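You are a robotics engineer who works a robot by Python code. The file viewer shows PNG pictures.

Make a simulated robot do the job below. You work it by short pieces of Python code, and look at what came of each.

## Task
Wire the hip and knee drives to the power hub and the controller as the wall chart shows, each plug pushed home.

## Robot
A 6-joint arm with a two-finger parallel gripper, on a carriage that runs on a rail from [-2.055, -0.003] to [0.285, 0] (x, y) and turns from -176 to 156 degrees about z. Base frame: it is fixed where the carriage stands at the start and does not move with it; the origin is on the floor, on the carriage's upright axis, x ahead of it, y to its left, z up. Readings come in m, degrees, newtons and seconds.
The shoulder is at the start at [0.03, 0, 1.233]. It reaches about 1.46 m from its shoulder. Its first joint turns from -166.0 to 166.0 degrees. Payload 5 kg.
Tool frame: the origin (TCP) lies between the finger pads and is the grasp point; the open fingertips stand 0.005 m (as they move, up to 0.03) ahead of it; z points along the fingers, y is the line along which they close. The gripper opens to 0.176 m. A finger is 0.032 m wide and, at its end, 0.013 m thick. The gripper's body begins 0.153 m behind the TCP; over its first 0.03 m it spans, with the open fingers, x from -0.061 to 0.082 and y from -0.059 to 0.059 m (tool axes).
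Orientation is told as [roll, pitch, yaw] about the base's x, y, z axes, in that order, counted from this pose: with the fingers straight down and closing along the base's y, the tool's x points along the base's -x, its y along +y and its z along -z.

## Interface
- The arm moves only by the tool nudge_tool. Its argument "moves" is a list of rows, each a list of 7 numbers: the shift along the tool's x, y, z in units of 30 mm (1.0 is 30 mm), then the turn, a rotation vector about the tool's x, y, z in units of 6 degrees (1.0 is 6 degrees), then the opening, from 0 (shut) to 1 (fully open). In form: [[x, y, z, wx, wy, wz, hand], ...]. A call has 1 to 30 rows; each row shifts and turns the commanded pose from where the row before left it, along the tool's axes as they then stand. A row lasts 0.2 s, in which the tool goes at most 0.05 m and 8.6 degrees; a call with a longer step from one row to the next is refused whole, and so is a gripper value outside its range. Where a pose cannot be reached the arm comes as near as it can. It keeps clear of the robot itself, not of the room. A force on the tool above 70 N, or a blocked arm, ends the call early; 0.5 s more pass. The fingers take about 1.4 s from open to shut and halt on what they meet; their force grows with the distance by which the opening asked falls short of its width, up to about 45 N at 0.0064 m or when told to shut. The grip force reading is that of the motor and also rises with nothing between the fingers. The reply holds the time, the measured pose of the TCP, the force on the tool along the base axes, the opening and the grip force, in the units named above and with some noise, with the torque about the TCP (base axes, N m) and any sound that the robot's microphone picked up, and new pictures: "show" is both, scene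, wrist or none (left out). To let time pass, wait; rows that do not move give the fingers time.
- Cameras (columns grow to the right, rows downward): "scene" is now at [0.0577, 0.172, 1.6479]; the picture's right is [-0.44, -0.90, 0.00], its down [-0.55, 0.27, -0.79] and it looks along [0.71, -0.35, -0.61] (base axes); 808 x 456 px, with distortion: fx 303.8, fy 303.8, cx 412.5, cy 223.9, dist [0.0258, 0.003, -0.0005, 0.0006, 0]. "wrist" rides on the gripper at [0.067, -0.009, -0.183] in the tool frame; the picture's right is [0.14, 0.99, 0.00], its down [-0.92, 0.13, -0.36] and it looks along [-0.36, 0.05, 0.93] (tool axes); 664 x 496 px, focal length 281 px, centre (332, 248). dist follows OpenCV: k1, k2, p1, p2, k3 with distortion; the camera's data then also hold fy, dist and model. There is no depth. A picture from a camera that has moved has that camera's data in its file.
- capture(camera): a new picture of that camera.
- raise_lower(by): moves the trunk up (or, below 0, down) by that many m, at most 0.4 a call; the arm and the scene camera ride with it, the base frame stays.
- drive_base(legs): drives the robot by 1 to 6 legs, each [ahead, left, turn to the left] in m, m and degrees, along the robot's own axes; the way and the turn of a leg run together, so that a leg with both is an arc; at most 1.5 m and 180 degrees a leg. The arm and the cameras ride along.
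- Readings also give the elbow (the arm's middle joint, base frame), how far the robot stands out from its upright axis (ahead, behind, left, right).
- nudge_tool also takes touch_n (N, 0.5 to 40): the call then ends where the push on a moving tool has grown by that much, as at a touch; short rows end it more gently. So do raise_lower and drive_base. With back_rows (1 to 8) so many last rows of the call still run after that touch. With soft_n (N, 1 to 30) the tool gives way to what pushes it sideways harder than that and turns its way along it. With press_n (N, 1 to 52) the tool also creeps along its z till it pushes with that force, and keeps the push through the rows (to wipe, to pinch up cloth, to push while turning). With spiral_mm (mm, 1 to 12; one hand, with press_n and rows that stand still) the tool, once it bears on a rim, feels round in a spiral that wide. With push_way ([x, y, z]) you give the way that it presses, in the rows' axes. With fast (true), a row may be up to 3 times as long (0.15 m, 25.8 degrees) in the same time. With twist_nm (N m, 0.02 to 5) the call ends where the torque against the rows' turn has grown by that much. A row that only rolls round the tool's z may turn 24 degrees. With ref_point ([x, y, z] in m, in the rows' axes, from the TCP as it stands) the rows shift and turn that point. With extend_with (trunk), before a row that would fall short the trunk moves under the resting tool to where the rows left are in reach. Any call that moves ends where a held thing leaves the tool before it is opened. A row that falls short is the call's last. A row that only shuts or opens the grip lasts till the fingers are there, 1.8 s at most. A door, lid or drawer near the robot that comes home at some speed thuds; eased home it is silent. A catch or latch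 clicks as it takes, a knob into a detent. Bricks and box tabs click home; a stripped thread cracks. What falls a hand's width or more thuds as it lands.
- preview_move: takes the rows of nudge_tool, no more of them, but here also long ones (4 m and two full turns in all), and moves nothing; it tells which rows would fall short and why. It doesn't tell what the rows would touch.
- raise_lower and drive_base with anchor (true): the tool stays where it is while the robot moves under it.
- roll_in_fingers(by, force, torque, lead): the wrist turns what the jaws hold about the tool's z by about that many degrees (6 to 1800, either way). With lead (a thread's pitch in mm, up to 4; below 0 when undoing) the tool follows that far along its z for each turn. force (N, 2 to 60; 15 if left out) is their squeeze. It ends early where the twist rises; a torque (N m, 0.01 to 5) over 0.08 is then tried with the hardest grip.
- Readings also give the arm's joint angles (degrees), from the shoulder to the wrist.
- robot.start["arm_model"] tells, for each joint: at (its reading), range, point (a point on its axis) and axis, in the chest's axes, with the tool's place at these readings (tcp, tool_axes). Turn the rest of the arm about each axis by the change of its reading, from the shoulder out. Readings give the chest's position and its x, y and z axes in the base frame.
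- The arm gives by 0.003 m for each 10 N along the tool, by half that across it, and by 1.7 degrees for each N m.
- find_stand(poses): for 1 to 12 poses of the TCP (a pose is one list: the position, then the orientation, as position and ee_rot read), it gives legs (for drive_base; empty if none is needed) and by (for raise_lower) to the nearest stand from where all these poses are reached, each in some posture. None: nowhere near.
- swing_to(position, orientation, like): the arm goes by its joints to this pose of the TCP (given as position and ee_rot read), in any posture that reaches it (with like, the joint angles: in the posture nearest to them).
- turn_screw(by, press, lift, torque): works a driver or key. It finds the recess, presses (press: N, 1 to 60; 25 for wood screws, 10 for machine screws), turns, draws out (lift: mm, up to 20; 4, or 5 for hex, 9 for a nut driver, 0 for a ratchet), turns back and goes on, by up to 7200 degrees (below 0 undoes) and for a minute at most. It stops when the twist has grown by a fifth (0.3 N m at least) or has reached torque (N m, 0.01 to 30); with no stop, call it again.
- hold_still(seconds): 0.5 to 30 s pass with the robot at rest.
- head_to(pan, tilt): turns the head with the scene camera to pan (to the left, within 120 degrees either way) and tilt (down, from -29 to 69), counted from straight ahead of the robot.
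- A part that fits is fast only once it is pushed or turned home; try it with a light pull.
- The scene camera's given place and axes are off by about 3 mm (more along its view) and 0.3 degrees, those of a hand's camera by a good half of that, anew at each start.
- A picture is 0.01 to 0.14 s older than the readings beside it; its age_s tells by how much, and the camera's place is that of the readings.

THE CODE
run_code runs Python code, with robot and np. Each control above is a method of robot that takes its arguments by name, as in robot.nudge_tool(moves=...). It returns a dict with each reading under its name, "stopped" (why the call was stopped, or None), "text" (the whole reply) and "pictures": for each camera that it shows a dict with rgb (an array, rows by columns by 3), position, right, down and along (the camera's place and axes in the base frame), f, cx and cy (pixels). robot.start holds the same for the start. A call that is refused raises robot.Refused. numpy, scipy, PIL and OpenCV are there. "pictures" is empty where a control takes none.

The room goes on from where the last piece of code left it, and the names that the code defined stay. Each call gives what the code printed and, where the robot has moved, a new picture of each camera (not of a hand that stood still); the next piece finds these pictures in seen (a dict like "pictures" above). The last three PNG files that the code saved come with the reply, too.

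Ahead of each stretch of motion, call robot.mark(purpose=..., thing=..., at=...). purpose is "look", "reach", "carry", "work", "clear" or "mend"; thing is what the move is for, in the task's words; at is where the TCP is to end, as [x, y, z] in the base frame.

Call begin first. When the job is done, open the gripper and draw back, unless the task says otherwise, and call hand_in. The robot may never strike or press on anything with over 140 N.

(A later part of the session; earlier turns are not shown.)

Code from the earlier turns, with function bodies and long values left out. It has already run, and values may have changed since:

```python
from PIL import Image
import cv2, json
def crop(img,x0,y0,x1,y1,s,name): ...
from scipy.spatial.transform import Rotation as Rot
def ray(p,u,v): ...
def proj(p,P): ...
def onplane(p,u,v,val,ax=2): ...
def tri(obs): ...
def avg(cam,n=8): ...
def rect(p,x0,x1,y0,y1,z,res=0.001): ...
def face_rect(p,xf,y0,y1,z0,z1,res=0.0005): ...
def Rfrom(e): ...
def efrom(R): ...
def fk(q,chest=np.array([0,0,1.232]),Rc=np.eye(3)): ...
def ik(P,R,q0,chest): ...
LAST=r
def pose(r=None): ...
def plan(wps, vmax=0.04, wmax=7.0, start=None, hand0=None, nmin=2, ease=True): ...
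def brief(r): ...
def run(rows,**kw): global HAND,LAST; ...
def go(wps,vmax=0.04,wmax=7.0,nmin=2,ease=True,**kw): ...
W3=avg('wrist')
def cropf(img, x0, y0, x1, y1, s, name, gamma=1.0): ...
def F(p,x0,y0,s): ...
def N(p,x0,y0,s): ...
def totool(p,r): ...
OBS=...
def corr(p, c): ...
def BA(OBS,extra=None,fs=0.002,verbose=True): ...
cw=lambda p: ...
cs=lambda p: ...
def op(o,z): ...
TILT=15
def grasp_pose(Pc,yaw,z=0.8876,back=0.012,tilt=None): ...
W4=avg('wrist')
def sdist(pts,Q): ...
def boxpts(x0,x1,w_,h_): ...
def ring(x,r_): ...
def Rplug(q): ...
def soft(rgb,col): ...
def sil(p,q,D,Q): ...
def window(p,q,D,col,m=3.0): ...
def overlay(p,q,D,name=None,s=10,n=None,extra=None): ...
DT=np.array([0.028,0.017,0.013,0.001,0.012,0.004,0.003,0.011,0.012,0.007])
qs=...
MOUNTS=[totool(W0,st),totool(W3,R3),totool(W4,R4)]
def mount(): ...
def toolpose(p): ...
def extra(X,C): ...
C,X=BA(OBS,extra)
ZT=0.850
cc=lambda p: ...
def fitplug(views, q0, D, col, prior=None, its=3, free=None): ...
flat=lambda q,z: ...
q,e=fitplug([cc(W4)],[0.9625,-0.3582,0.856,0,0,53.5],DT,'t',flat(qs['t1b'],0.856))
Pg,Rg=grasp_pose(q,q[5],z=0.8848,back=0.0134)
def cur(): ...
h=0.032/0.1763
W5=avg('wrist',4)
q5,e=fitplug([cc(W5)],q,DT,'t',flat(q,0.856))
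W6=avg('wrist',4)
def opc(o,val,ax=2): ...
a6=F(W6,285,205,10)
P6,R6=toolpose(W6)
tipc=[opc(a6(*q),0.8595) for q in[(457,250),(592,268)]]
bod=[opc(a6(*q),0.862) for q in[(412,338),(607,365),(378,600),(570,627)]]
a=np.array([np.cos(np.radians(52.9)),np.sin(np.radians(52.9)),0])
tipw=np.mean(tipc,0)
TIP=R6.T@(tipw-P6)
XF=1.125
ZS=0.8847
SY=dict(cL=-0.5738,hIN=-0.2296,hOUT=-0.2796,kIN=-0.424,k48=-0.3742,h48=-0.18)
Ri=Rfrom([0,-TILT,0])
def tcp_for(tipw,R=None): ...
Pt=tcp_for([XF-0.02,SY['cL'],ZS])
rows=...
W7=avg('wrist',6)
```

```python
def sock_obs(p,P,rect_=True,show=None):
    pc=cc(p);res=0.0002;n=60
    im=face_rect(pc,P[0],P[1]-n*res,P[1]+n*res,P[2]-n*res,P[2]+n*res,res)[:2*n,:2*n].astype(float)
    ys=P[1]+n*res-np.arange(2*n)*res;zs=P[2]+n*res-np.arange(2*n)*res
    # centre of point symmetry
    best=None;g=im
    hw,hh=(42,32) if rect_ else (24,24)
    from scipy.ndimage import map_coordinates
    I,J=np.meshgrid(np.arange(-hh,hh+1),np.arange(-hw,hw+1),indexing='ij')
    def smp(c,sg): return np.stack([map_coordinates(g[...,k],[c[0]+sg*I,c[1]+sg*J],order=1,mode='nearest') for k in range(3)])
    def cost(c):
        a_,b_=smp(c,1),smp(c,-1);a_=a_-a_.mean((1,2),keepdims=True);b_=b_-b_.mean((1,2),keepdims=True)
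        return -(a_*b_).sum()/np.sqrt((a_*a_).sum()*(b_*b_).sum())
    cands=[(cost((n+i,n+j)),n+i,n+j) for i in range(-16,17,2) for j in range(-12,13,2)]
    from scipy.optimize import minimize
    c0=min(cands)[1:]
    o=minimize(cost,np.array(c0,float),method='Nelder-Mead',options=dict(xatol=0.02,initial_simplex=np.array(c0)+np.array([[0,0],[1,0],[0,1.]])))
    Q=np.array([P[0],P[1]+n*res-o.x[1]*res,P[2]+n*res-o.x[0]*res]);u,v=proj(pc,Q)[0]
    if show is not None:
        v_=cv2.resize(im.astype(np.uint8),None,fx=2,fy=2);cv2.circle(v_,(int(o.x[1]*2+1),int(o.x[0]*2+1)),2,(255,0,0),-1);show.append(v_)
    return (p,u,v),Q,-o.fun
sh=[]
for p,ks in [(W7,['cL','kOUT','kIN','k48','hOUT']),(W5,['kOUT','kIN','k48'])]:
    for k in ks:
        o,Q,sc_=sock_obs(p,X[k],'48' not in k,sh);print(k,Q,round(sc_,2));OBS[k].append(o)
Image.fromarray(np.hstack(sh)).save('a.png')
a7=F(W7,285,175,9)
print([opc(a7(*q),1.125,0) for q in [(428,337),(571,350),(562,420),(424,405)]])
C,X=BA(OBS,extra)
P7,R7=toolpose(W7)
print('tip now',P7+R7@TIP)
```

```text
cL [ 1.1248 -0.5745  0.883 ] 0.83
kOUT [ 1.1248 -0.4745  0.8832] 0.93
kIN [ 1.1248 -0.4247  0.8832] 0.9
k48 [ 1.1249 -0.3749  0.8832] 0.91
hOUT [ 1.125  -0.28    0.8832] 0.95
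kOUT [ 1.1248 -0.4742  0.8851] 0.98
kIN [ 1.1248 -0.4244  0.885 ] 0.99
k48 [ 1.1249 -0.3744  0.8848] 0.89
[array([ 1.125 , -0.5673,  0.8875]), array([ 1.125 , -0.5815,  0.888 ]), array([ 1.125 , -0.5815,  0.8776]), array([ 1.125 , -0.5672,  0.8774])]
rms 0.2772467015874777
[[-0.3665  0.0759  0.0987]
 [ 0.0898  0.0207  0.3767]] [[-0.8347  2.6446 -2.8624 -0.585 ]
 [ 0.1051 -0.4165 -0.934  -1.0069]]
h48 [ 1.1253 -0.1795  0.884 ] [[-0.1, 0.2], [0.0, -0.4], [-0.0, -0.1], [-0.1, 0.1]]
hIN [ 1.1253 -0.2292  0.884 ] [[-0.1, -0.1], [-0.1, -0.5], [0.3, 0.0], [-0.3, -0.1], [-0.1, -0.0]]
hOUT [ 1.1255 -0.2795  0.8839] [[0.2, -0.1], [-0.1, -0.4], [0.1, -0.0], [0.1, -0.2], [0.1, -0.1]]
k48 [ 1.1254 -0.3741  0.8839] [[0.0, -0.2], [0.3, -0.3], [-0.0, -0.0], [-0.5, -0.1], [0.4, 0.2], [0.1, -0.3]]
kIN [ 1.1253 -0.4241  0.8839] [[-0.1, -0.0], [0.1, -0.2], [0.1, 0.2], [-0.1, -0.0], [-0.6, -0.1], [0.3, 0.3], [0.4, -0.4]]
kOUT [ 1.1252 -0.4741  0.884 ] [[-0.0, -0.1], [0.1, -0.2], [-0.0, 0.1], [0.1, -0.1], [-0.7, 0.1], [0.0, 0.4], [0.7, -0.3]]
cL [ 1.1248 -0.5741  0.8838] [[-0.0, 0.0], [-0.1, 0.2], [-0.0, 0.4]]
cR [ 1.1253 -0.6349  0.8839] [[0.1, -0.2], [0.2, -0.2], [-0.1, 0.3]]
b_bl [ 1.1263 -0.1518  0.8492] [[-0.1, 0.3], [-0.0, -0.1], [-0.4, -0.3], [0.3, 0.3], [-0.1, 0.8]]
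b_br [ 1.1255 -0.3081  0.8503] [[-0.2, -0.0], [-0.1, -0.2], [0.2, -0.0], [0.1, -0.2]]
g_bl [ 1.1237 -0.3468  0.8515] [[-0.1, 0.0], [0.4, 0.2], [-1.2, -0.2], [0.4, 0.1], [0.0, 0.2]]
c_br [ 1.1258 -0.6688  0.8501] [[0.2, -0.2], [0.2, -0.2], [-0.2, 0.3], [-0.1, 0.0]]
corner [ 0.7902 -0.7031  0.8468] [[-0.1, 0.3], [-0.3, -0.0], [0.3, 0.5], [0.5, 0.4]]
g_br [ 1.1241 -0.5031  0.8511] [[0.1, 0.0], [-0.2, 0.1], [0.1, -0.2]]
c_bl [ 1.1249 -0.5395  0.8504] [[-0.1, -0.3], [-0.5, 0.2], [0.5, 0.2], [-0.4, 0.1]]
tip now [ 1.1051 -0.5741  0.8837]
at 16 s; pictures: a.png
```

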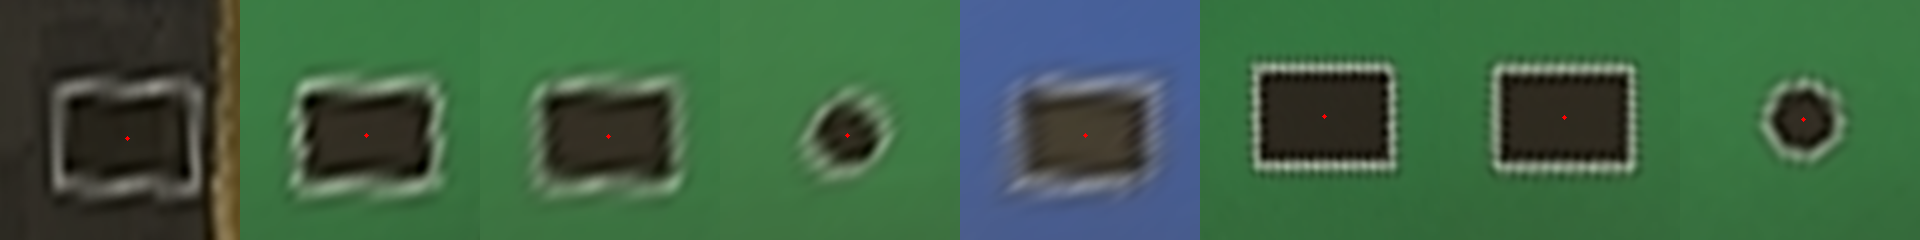

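```python
XF=1.1252;ZS=0.8840
def wrows(d,n,hand=0.0,R=None):
    R=pose()[1] if R is None else R
    v=R.T@np.array(d,float)/n/0.03
    return [[float(v[0]),float(v[1]),float(v[2]),0,0,0,hand]]*n
def tipnow():
    P,R=cur();return P+R@TIP
robot.mark(purpose="work",thing="teal lead's plug into controller LEFT",at=tcp_for([XF+0.011,-0.5741,ZS]).tolist())
rows=wrows([0.015,0,0.0005],3,R=R7)+wrows([0.017,0,0],9,R=R7)
run(rows,touch_n=6)
print(tipnow())
W8=avg('wrist',4);W8['cam']=1
cropf(W8['rgb'],285,195,385,305,9,'a.png',0.8)
```

```text
{'t': 18.4, 'position': [1.0864, -0.5731, 0.913], 'ee_rot': [0.0, -14.9, 0.0], 'force': [-0.2, 0.5, -0.7], 'moment': [-0.02, 0.03, -0.04], 'finger_gap': 0.0168, 'gripper_force': 45.1, 'stopped': "stopped in row 7: the force on the tool changed by as much as was asked; the commanded pose now lies on the row's line, as far along as the tool got"} q [36.6, 51.1, 0.0, 69.6, 11.9, 48.0, -43.7]
  >> joints allow a turn about the tool's z of: [210.0, -130.0]
  >> stopped in row 7: the force on the tool changed by as much as was asked; the commanded pose now lies on the row's line, as far along as the tool got
[ 1.1246 -0.5725  0.8847]
at 18 s; pictures: scene, wrist, a.png
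```

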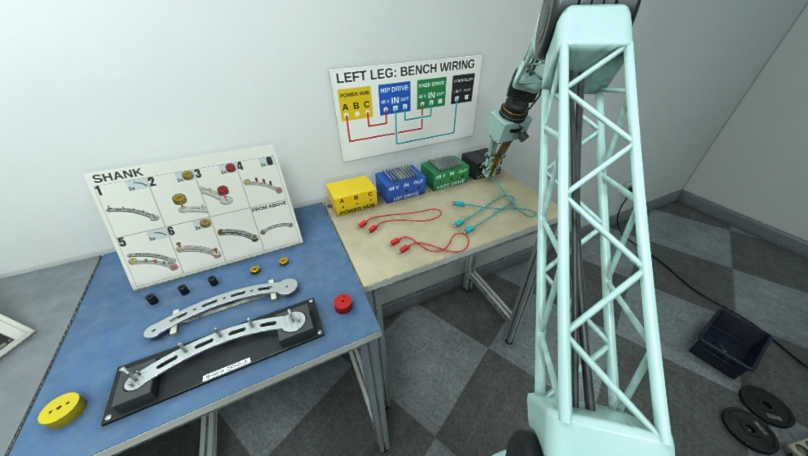

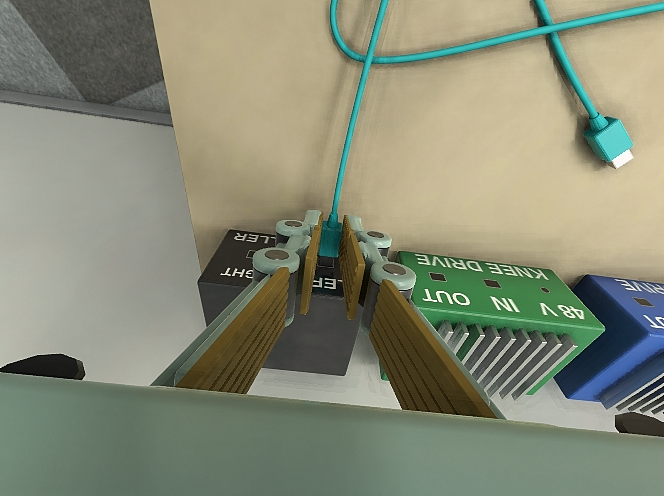

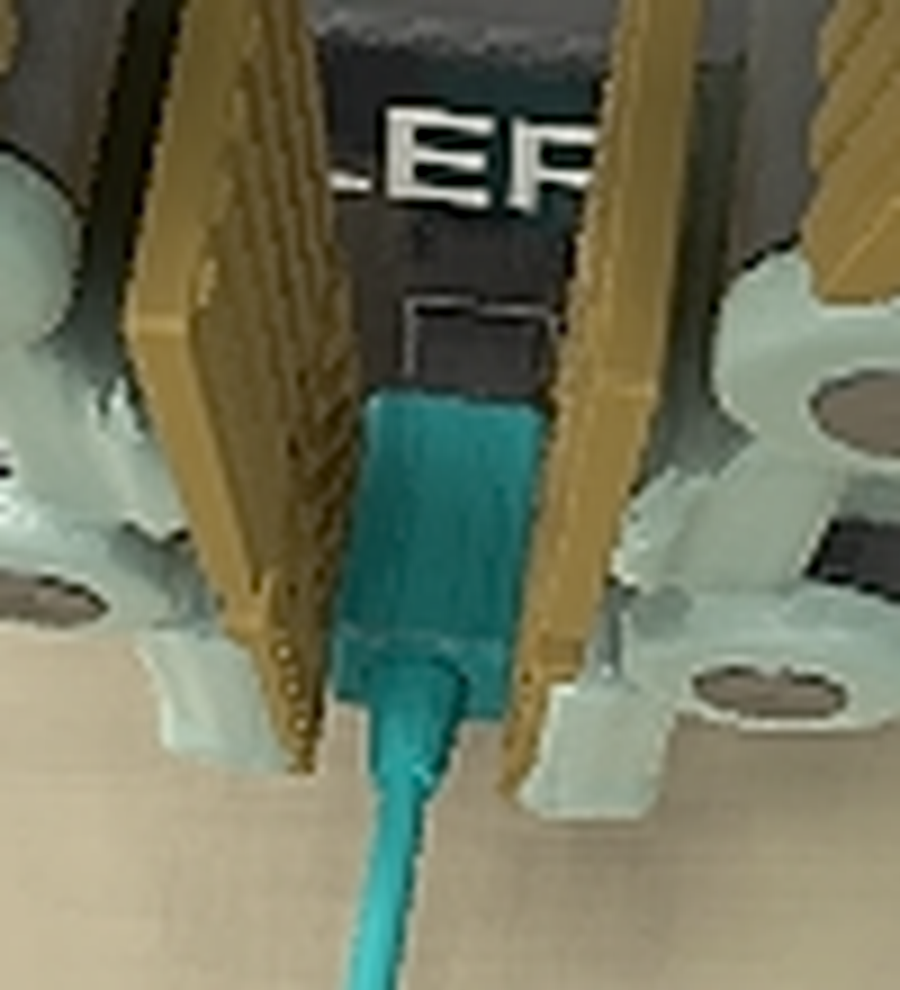

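```python
a8=F(W8,285,195,9);P8,R8=toolpose(W8);print(P8,efrom(R8))
print('frame top',[opc(a8(*q),1.125,0) for q in [(408,298),(552,313)]])
tp=[(457/10+285-285,250/10+205-195),(592/10,268/10+10)]
print('tip top edge',[opc(a8(x*9,y*9),1.1246,0) for x,y in tp])
print('tip top edge W7px',[opc(a8(x,y-180),1.1246,0) for x,y in [(411,498),(533,511)]])
sh=[]
for k in ['kOUT','kIN','k48','hOUT']:
    o,Q,sc_=sock_obs(W8,X[k],'48' not in k,sh);print(k,Q,round(sc_,2))
cropf(W8['rgb'],318,215,358,250,24,'a.png',0.5)
crop(W8['rgb'],570,100,650,180,12,'b.png')
crop(W7['rgb'],555,125,635,205,12,'c.png')
```

```text
[ 1.0861 -0.5724  0.9135] [ -0.0091 -14.8547   0.1299]
frame top [array([ 1.125 , -0.5659,  0.8902]), array([ 1.125 , -0.5795,  0.8905])]
tip top edge [array([ 1.1246, -0.5663,  0.8882]), array([ 1.1246, -0.5779,  0.888 ])]
tip top edge W7px [array([ 1.1246, -0.5663,  0.8878]), array([ 1.1246, -0.5779,  0.8881])]
kOUT [ 1.1252 -0.4735  0.8851] 0.94
kIN [ 1.1253 -0.4237  0.885 ] 0.89
k48 [ 1.1254 -0.3738  0.8848] 0.92
hOUT [ 1.1255 -0.2789  0.8846] 0.95
at 18 s; pictures: a.png, b.png, c.png
```

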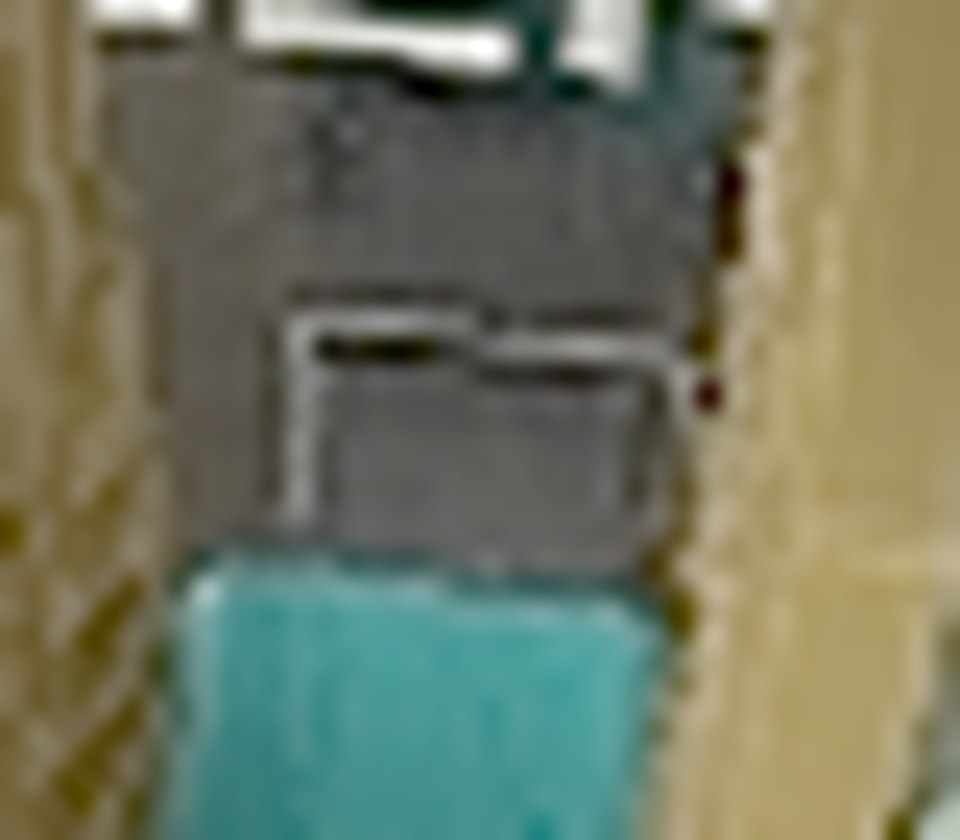

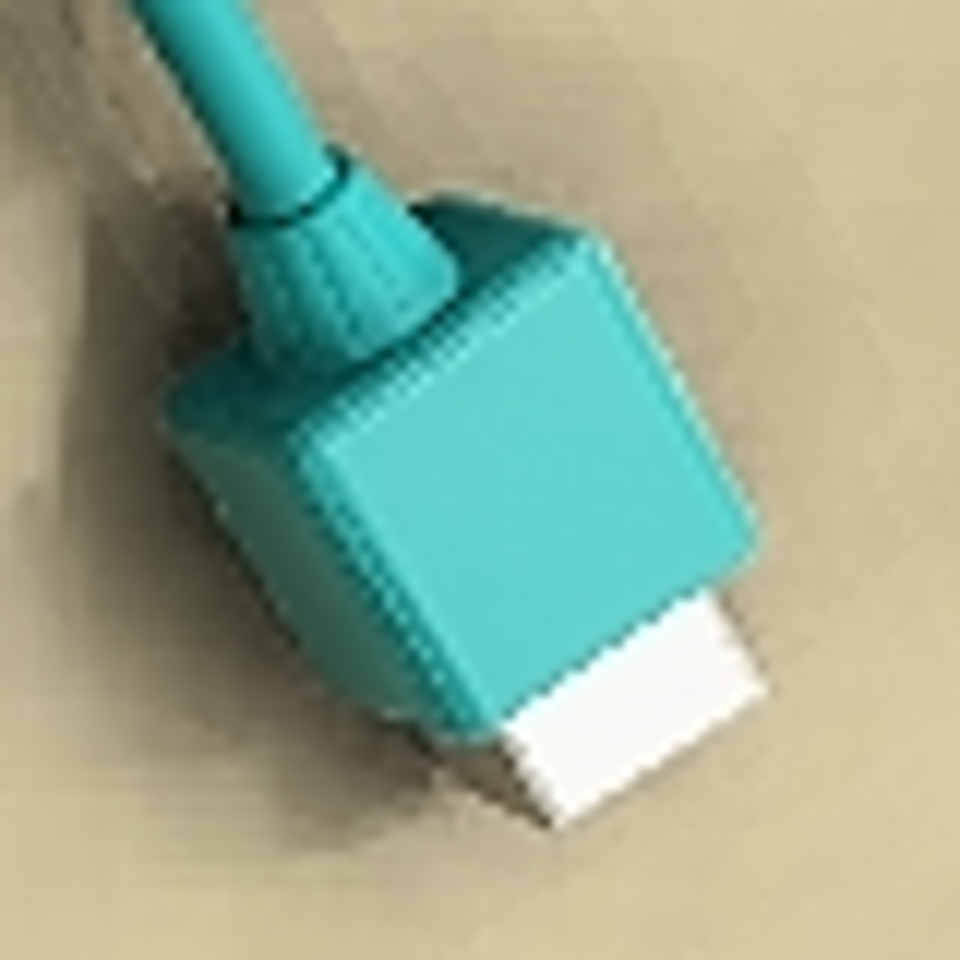

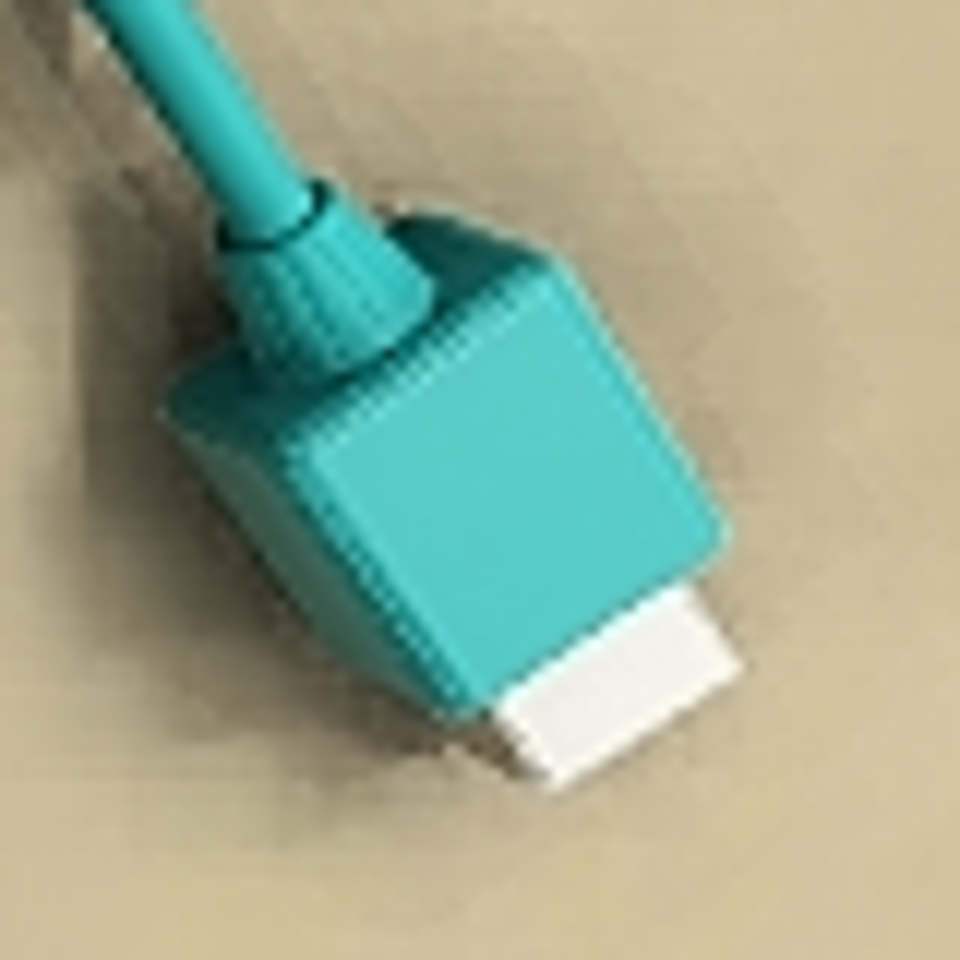

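```python
run(wrows([0,-0.0006,0.0009],1,R=R8))
print(tipnow())
pw=(R8.T@np.array([1.,0,0])).tolist()
run([[0,0,0,0,0,0,0]]*3,press_n=22,spiral_mm=3,push_way=pw)
print(tipnow())
W9=avg('wrist',4);W9['cam']=1
cropf(W9['rgb'],285,195,385,305,9,'a.png',0.7)
```

```text
{'t': 19.4, 'position': [1.0865, -0.5726, 0.9141], 'ee_rot': [0.1, -14.7, -0.1], 'force': [-0.4, -0.7, -0.3], 'moment': [0.03, 0.07, 0.01], 'finger_gap': 0.0168, 'gripper_force': 44.5, 'stopped': None} q [36.6, 51.2, 0.0, 69.1, 11.8, 48.4, -43.6]
  >> joints allow a turn about the tool's z of: [210.0, -130.0]
[ 1.1263 -0.5738  0.8856]
{'t': 24.3, 'position': [1.0993, -0.5721, 0.9155], 'ee_rot': [-0.6, -10.2, 0.0], 'force': [-6.9, -2.5, 4.3], 'moment': [-0.02, 0.1, -0.09], 'finger_gap': 0.0168, 'gripper_force': 44.7, 'stopped': 'stopped in row 3: it sank and bears again, or is held from two sides; the commanded pose is now the measured one'} q [35.1, 53.6, 0.0, 62.6, 6.6, 55.2, -38.4]
  >> mean force: [-7.8, 0.28, 0.68]
  >> joints allow a turn about the tool's z of: [210.0, -130.0]
  >> the tool went since the first touch: [0.008, 0.0004, 0.0023]
  >> heard: snap
  >> stopped in row 3: it sank and bears again, or is held from two sides; the commanded pose is now the measured one
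[ 1.1357 -0.5737  0.8851]
at 24 s; pictures: scene, wrist, a.png
```

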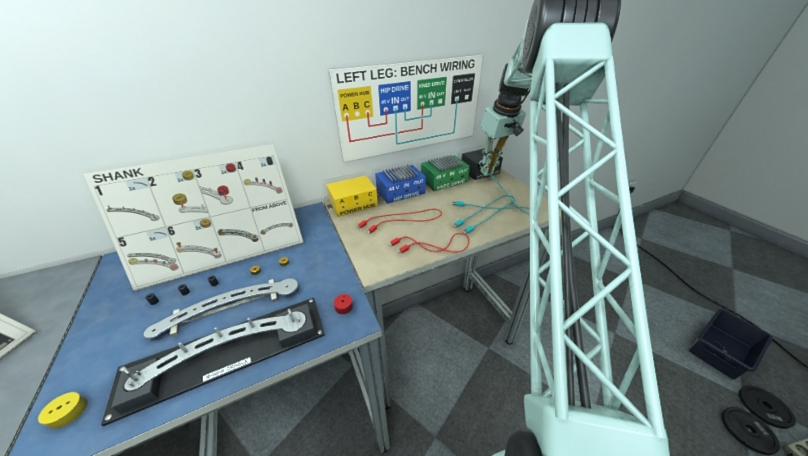

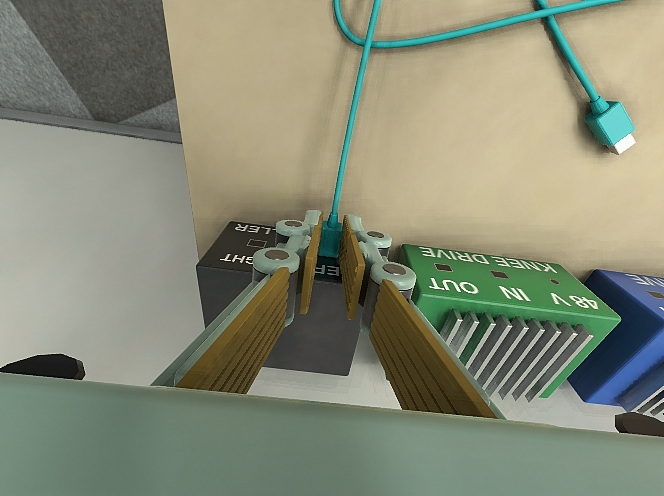

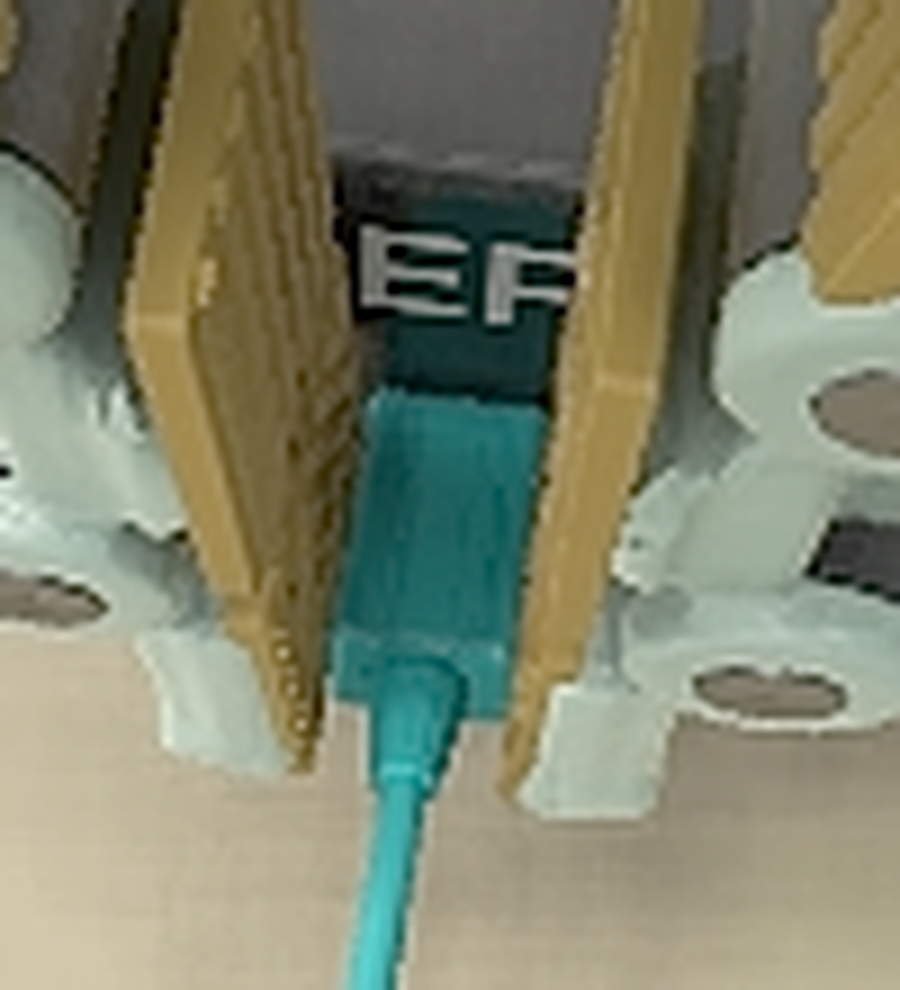

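```python
a9=F(W9,285,195,9);P9,R9=toolpose(W9)
print('body top front edge',[opc(a9(*q),0.891,2) for q in [(372,392),(545,410)]])
robot.mark(purpose="work",thing="teal lead's plug in controller LEFT: light pull",at=(P9-[0.001,0,0]).tolist())
run(wrows([-0.003,0,0],8,R=R9),touch_n=5)
print(tipnow())
```

```text
body top front edge [array([ 1.1252, -0.5652,  0.891 ]), array([ 1.1256, -0.5811,  0.891 ])]
{'t': 26.7, 'position': [1.099, -0.5721, 0.9154], 'ee_rot': [-0.6, -10.7, 0.1], 'force': [0.9, 0.3, -0.8], 'moment': [0.01, -0.09, 0.0], 'finger_gap': 0.0168, 'gripper_force': 45.0, 'stopped': "stopped in row 8: the force on the tool changed by as much as was asked; the commanded pose now lies on the row's line, as far along as the tool got"} q [35.2, 53.5, 0.0, 63.0, 6.9, 54.7, -38.6]
  >> joints allow a turn about the tool's z of: [210.0, -130.0]
  >> stopped in row 8: the force on the tool changed by as much as was asked; the commanded pose now lies on the row's line, as far along as the tool got
[ 1.1354 -0.5734  0.8849]
at 27 s; pictures: scene, wrist
```

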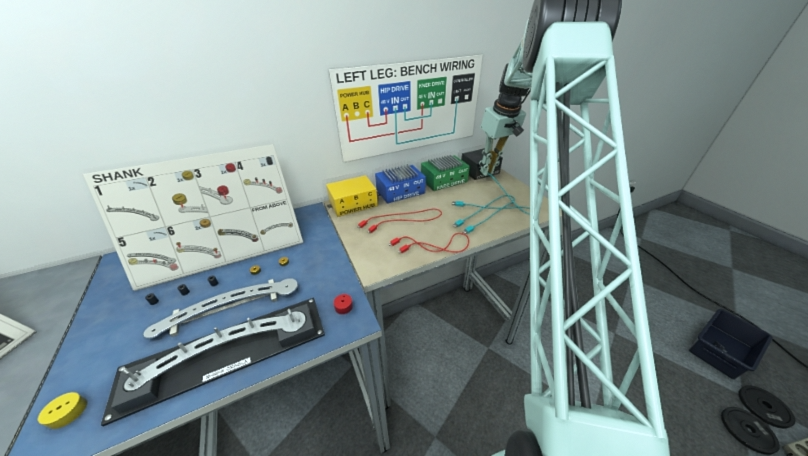

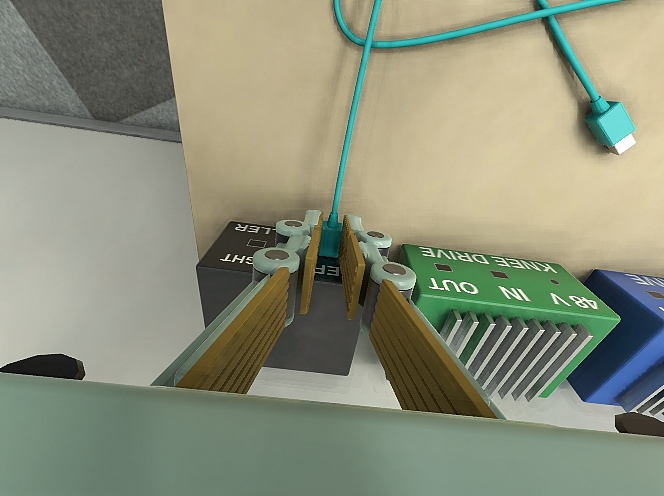

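```python
def soft(rgb,col):
    a=rgb.astype(float)
    if col=='t':
        v=(a[...,1]-a[...,0])/(a[...,1]+a[...,0]+1); return np.clip((v+0.02)/0.30,0,1)
    v=(a[...,0]-a[...,1])/(a[...,1]+a[...,0]+1); return np.clip((v-0.05)/0.42,0,1)
DT[:7]=[0.0262,0.0168,0.012,0.001,0.011,0.0045,0.003];DT[7:]=[0.012,0.0116,0.008]
q0=np.array([1.0023,-0.3829,0.856,0,0,58])
for v in ([W7],[W8],[W9]):
    print(fitplug([cc(p) for p in v],q0,DT,'t',flat(q0,0.856)))
q,e=fitplug([cc(p) for p in (W7,W8,W9,W3)],q0,DT,'t');print(q,e)
Image.fromarray(np.hstack([overlay(cc(p),q,DT) for p in (W7,W8,W3)])).save('a.png')
S3=avg('scene',4);S3['cam']=0
Image.fromarray(rect(cc(S3),0.75,1.2,-0.75,0.1,ZT+.003,0.0007)).save('b.png')
```

```text
(array([ 1.0009, -0.3862,  0.8583,  0.0042, -3.2262, 56.5325]), np.float64(0.19121504289768881))
(array([ 1.0016, -0.3869,  0.8607, -0.0263, -1.5683, 56.566 ]), np.float64(0.22236823787848667))
(array([ 1.0025, -0.3873,  0.8626, -0.048 , -0.652 , 55.7696]), np.float64(0.2799139476760782))
[ 1.0021 -0.3826  0.8561 -1.6883 -4.7645 54.9542] 0.2608551631514042
at 27 s; pictures: a.png, b.png
```

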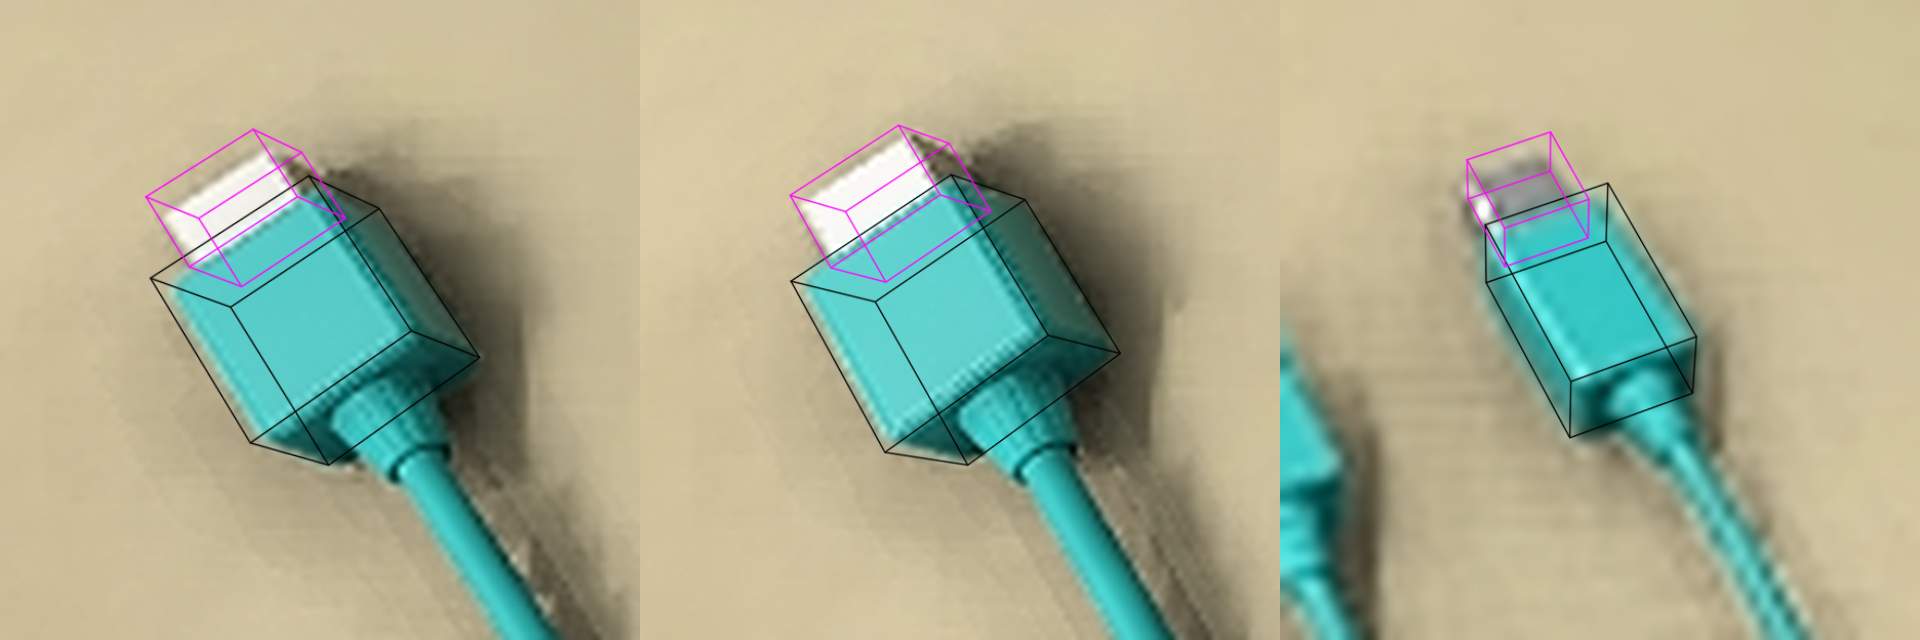

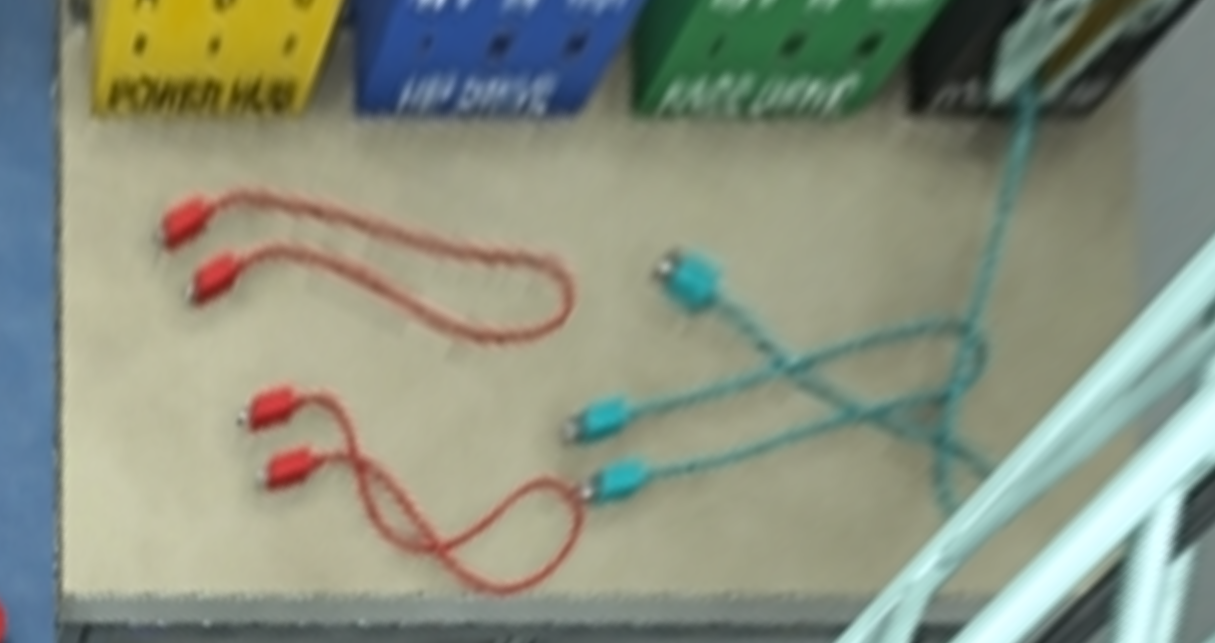

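```python
H_OPEN=0.032/0.1763
P,R=cur()
robot.mark(purpose="clear",thing="teal lead's plug in controller LEFT",at=(P-0.04*R[:,2]).tolist())
run([[0,0,0,0,0,0,H_OPEN]])
Wc=avg('wrist',3);Wc['cam']=1
Pg,Rg=grasp_pose([1.0015,-0.384],56.5,z=0.8848,back=0.0134)
robot.mark(purpose="reach",thing="teal lead's second plug",at=Pg.tolist())
P,R=cur()
rows=plan([(P+[-0.02,0,0.035],Rfrom([0,-13,0]),H_OPEN),([1.02,-0.48,0.965],Rfrom([0,-15,28]),H_OPEN),(Pg-0.045*Rg[:,2],Rg,H_OPEN)],vmax=0.035,start=(P,R))
run(rows)
Wa=avg('wrist',4);Wa['cam']=1;MOUNTS.append(totool(Wa,LAST))
q,e=fitplug([cc(Wa)],[1.0015,-0.384,0.856,0,0,56.5],DT,'t',(np.array([1.0015,-0.384,0.856,0,0,56.5]),np.array([1,1,0.00002,0.05,0.05,100])));print(q,e)
overlay(cc(Wa),q,DT,'a.png')
cropf(Wc['rgb'],285,195,385,305,7,'b.png',0.7)
```

```text
{'t': 27.4, 'position': [1.0991, -0.5721, 0.9154], 'ee_rot': [-0.2, -10.0, -0.1], 'force': [0.5, -0.2, -0.1], 'moment': [0.0, 0.0, -0.03], 'finger_gap': 0.0314, 'gripper_force': 0.0, 'stopped': None} q [35.1, 53.9, 0.0, 62.0, 6.7, 55.9, -38.4]
  >> mean force: [-0.12, -0.38, 0.54]
  >> joints allow a turn about the tool's z of: [210.0, -130.0]
{'t': 30.1, 'position': [0.988, -0.4043, 0.9268], 'ee_rot': [-0.4, -14.5, 56.4], 'force': [0.5, 1.1, 0.5], 'moment': [-0.03, 0.01, -0.02], 'finger_gap': 0.0314, 'gripper_force': 0.1, 'stopped': None} q [33.6, 41.7, 0.0, 88.5, 18.8, 50.9, -102.1]
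  >> joints allow a turn about the tool's z of: [270.0, -70.0]
[ 1.0007 -0.3811  0.856  -0.0431 -0.0111 54.4503] 0.18740868026957846
at 30 s; pictures: scene, wrist, a.png, b.png
```

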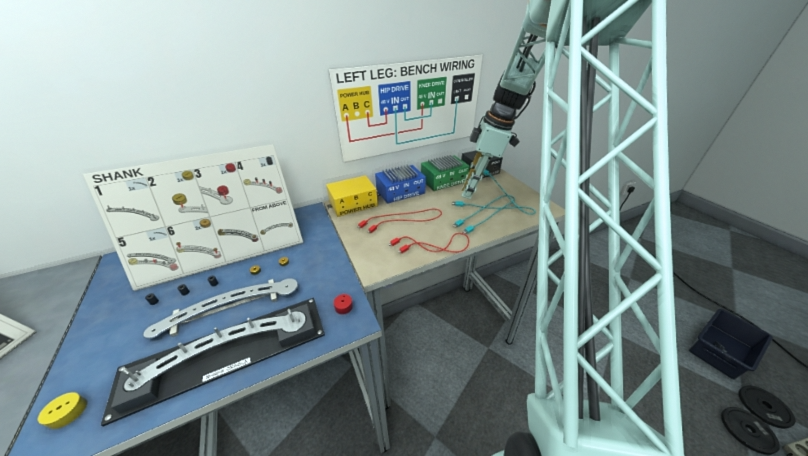

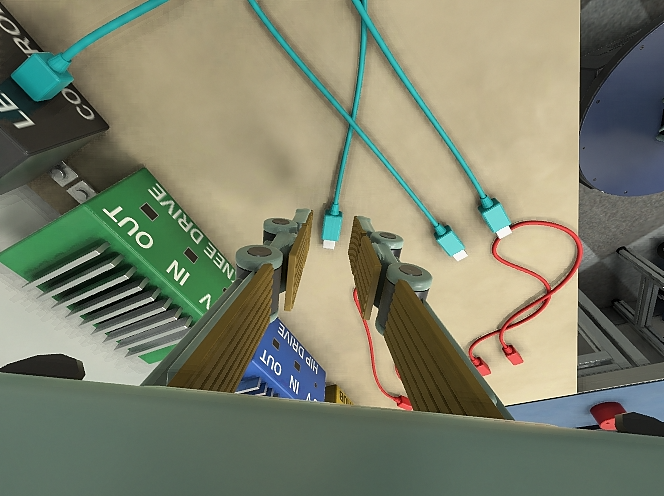

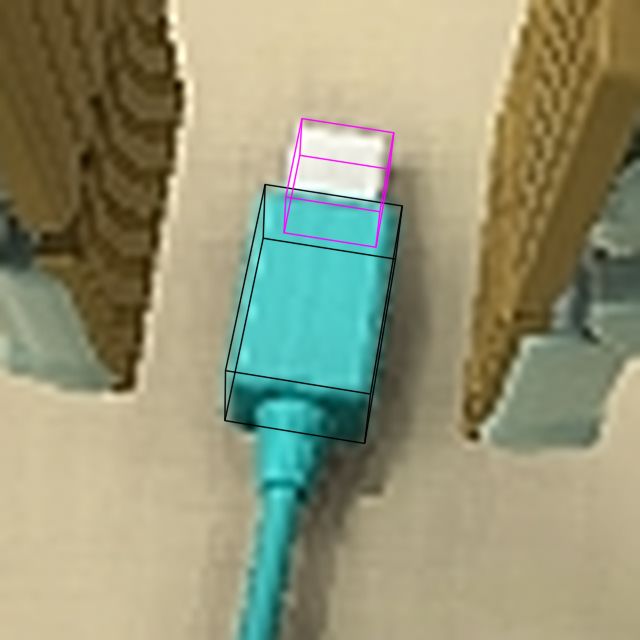

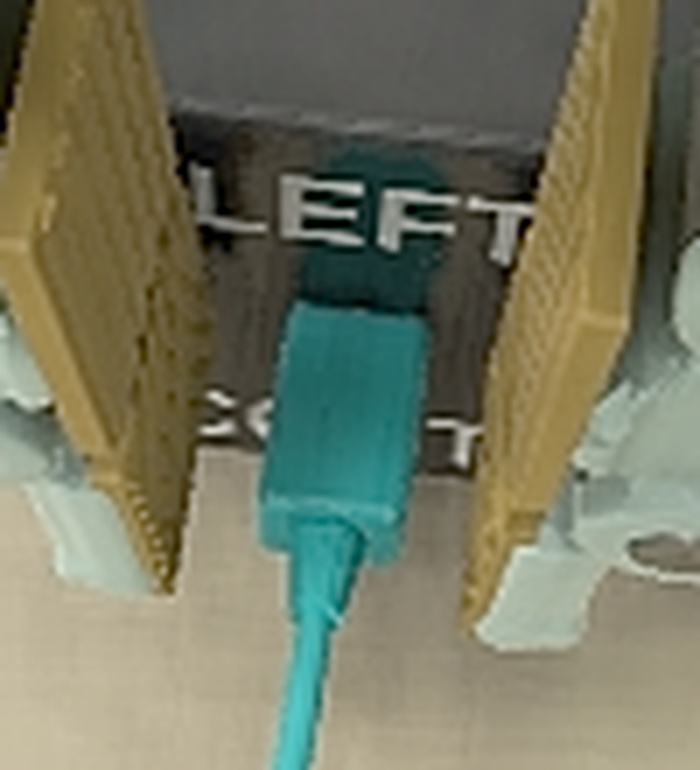

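```python
def descend_grip(q,z=0.8848,back=0.0134,h=None):
    global Wg,Pg6,Rg6
    h=H_OPEN if h is None else h
    Pg,Rg=grasp_pose(q,q[5],z=z,back=back)
    st_=cur()
    run(plan([(Pg,Rg,h)],vmax=0.012,start=st_),touch_n=5)
    Wp=avg('wrist',3);Wp['cam']=1
    if LAST['stopped']: return Wp,None
    run([[0,0,0,0,0,0,0.0]])
    Wg=avg('wrist',4);Wg['cam']=1;MOUNTS.append(totool(Wg,LAST))
    Pg6,Rg6=toolpose(Wg);print(Pg6,efrom(Rg6),'aim',Pg)
    return Wp,Wg
crop(Wa['rgb'],0,35,110,135,8,'b.png')
Wp,Wg=descend_grip(q)
cropf(Wg['rgb'],285,205,385,305,10,'a.png')
```

```text
{'t': 32.4, 'position': [0.993, -0.3928, 0.8858], 'ee_rot': [0.1, -15.0, 54.8], 'force': [0.8, -0.7, -0.4], 'moment': [0.0, -0.01, -0.01], 'finger_gap': 0.0314, 'gripper_force': 0.1, 'stopped': None} q [33.0, 43.9, 0.0, 90.0, 20.6, 47.5, -101.9]
  >> joints allow a turn about the tool's z of: [270.0, -70.0]
{'t': 33.1, 'position': [0.993, -0.3928, 0.8858], 'ee_rot': [0.1, -15.0, 54.8], 'force': [0.0, -0.5, -0.3], 'moment': [-0.01, -0.01, 0.0], 'finger_gap': 0.0174, 'gripper_force': 44.7, 'stopped': None} q [33.0, 43.9, 0.0, 90.0, 20.6, 47.5, -101.9]
  >> mean force: [0.08, 0.0, 0.11]
  >> joints allow a turn about the tool's z of: [270.0, -70.0]
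[ 0.9935 -0.3917  0.8855] [  0.0914 -15.1328  54.7226] aim [ 0.9929 -0.3921  0.8848]
at 33 s; pictures: scene, wrist, b.png, a.png
```

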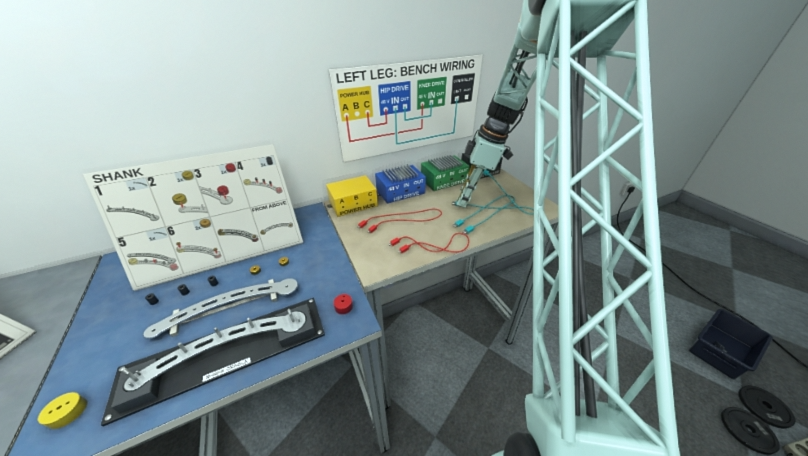

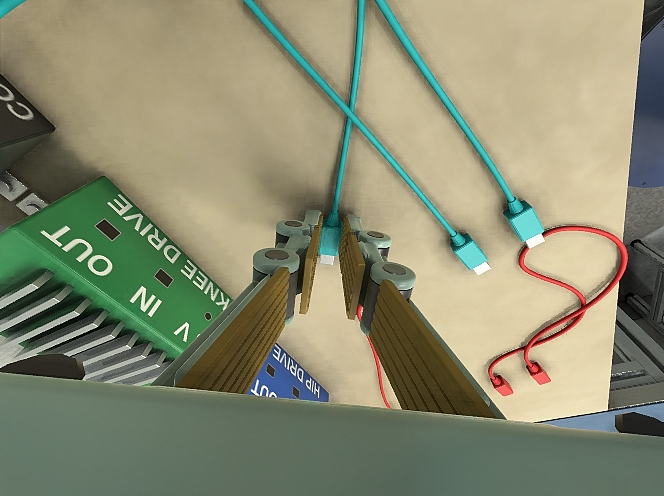

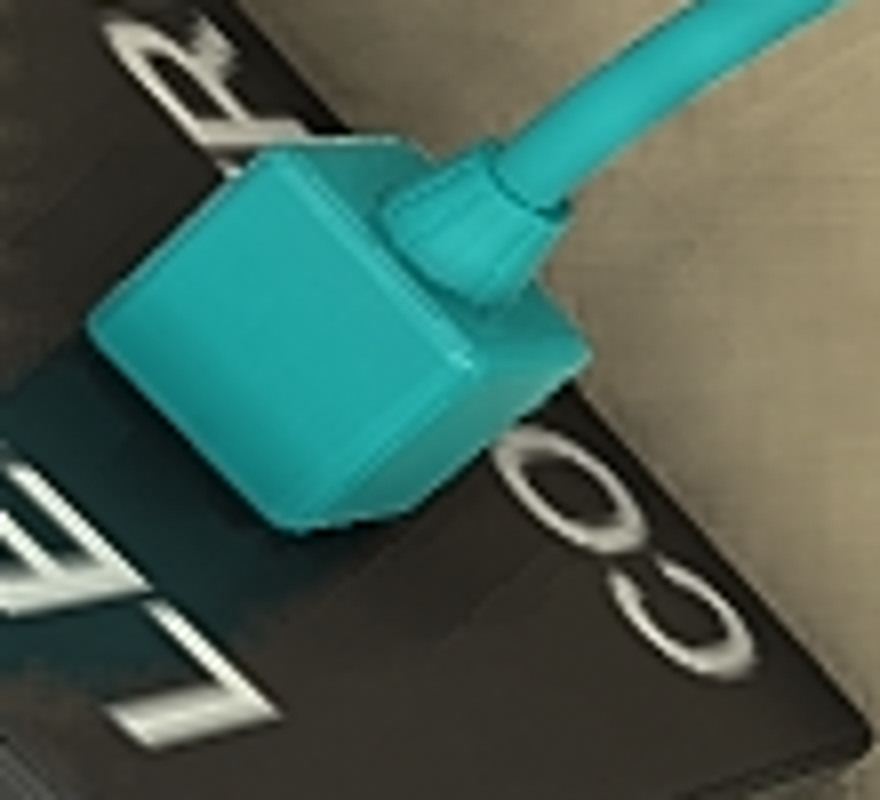

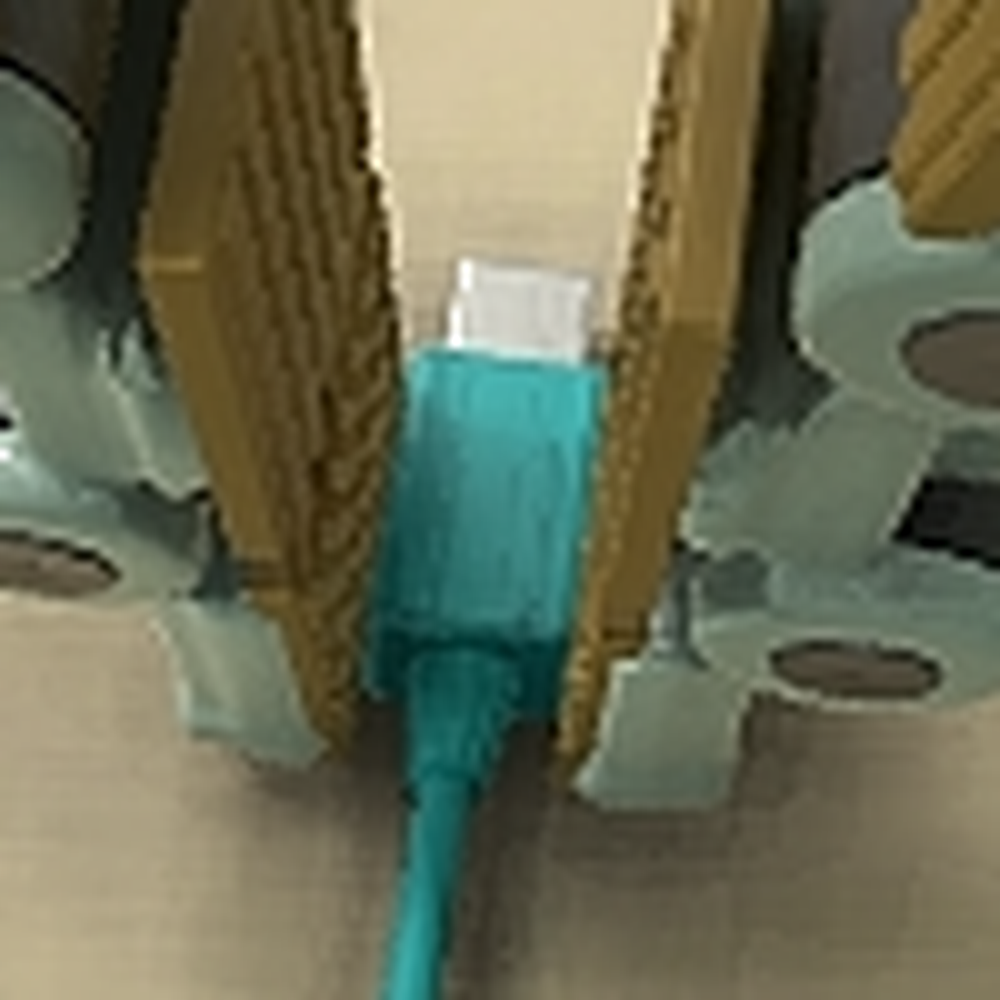

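```python
def set_tip(Wg,corners,zc=0.856,ht=0.0035):
    global TIP,TIPPX
    a=F(Wg,285,205,10);P,R=toolpose(Wg)
    t=np.mean([opc(a(*q),zc+ht) for q in corners],0);t[2]=zc
    TIP=R.T@(t-P);TIPPX=np.mean([a(*q)[1:] for q in corners],0);print('TIP',TIP)
set_tip(Wg,[(457,261),(590,279)])
ZS=0.8850
def look(n=4):
    W=avg('wrist',n);W['cam']=1;MOUNTS.append(totool(W,LAST));return W
def offset(W,key,rect_=True,show=None):
    # socket and tip as seen in this very picture
    P,R=toolpose(W);t=P+R@TIP
    o,Q,sc_=sock_obs(W,np.array([XF,X[key][1],0.8842]),rect_,show)
    print('tool',P,efrom(R),'tip',t,'socket',Q,round(sc_,2),'socket-tip mm',(Q-t)*1000)
    return Q-t,o
P,R=cur()
Pt=tcp_for([XF-0.014,X['hIN'][1],ZS])
robot.mark(purpose="carry",thing="teal lead's plug to hip drive IN",at=tcp_for([XF,X['hIN'][1],ZS]).tolist())
rows=plan([(P+[0.006,0.012,0.025],Rfrom([0,-15,52]),0),([1.04,-0.29,0.92],Rfrom([0,-TILT,25]),0),(Pt+[-0.008,-0.008,0.002],Rfrom([0,-TILT,3]),0),(Pt,Ri,0)],vmax=0.022,wmax=6,start=(P,R))
print(len(rows));run(rows)
Wi=look();sh=[]
d,o=offset(Wi,'hIN',True,sh)
cropf(Wi['rgb'],285,185,385,305,8,'a.png',0.8);Image.fromarray(sh[0]).save('b.png')
```

```text
TIP [-0.0292  0.0004  0.0385]
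12
{'t': 35.0, 'position': [1.0304, -0.311, 0.9186], 'ee_rot': [0.3, -14.9, 31.6], 'force': [0.6, 1.0, 0.3], 'moment': [-0.17, 0.07, -0.02], 'finger_gap': 0.0001, 'gripper_force': 34.3, 'stopped': 'stopped in row 8: the held thing left the tool; the commanded pose is now the measured one'} q [26.0, 39.2, 0.0, 95.1, 20.1, 39.6, -72.4]
  >> joints allow a turn about the tool's z of: [240.0, -100.0]
  >> stopped in row 8: the held thing left the tool; the commanded pose is now the measured one
tool [ 1.0307 -0.3108  0.9194] [  0.3206 -14.7421  31.4928] tip [ 1.0628 -0.2904  0.8897] socket [ 1.1252 -0.2296  0.8838] 0.37 socket-tip mm [62.3707 60.7625 -5.8352]
at 35 s; pictures: scene, wrist, a.png, b.png
```

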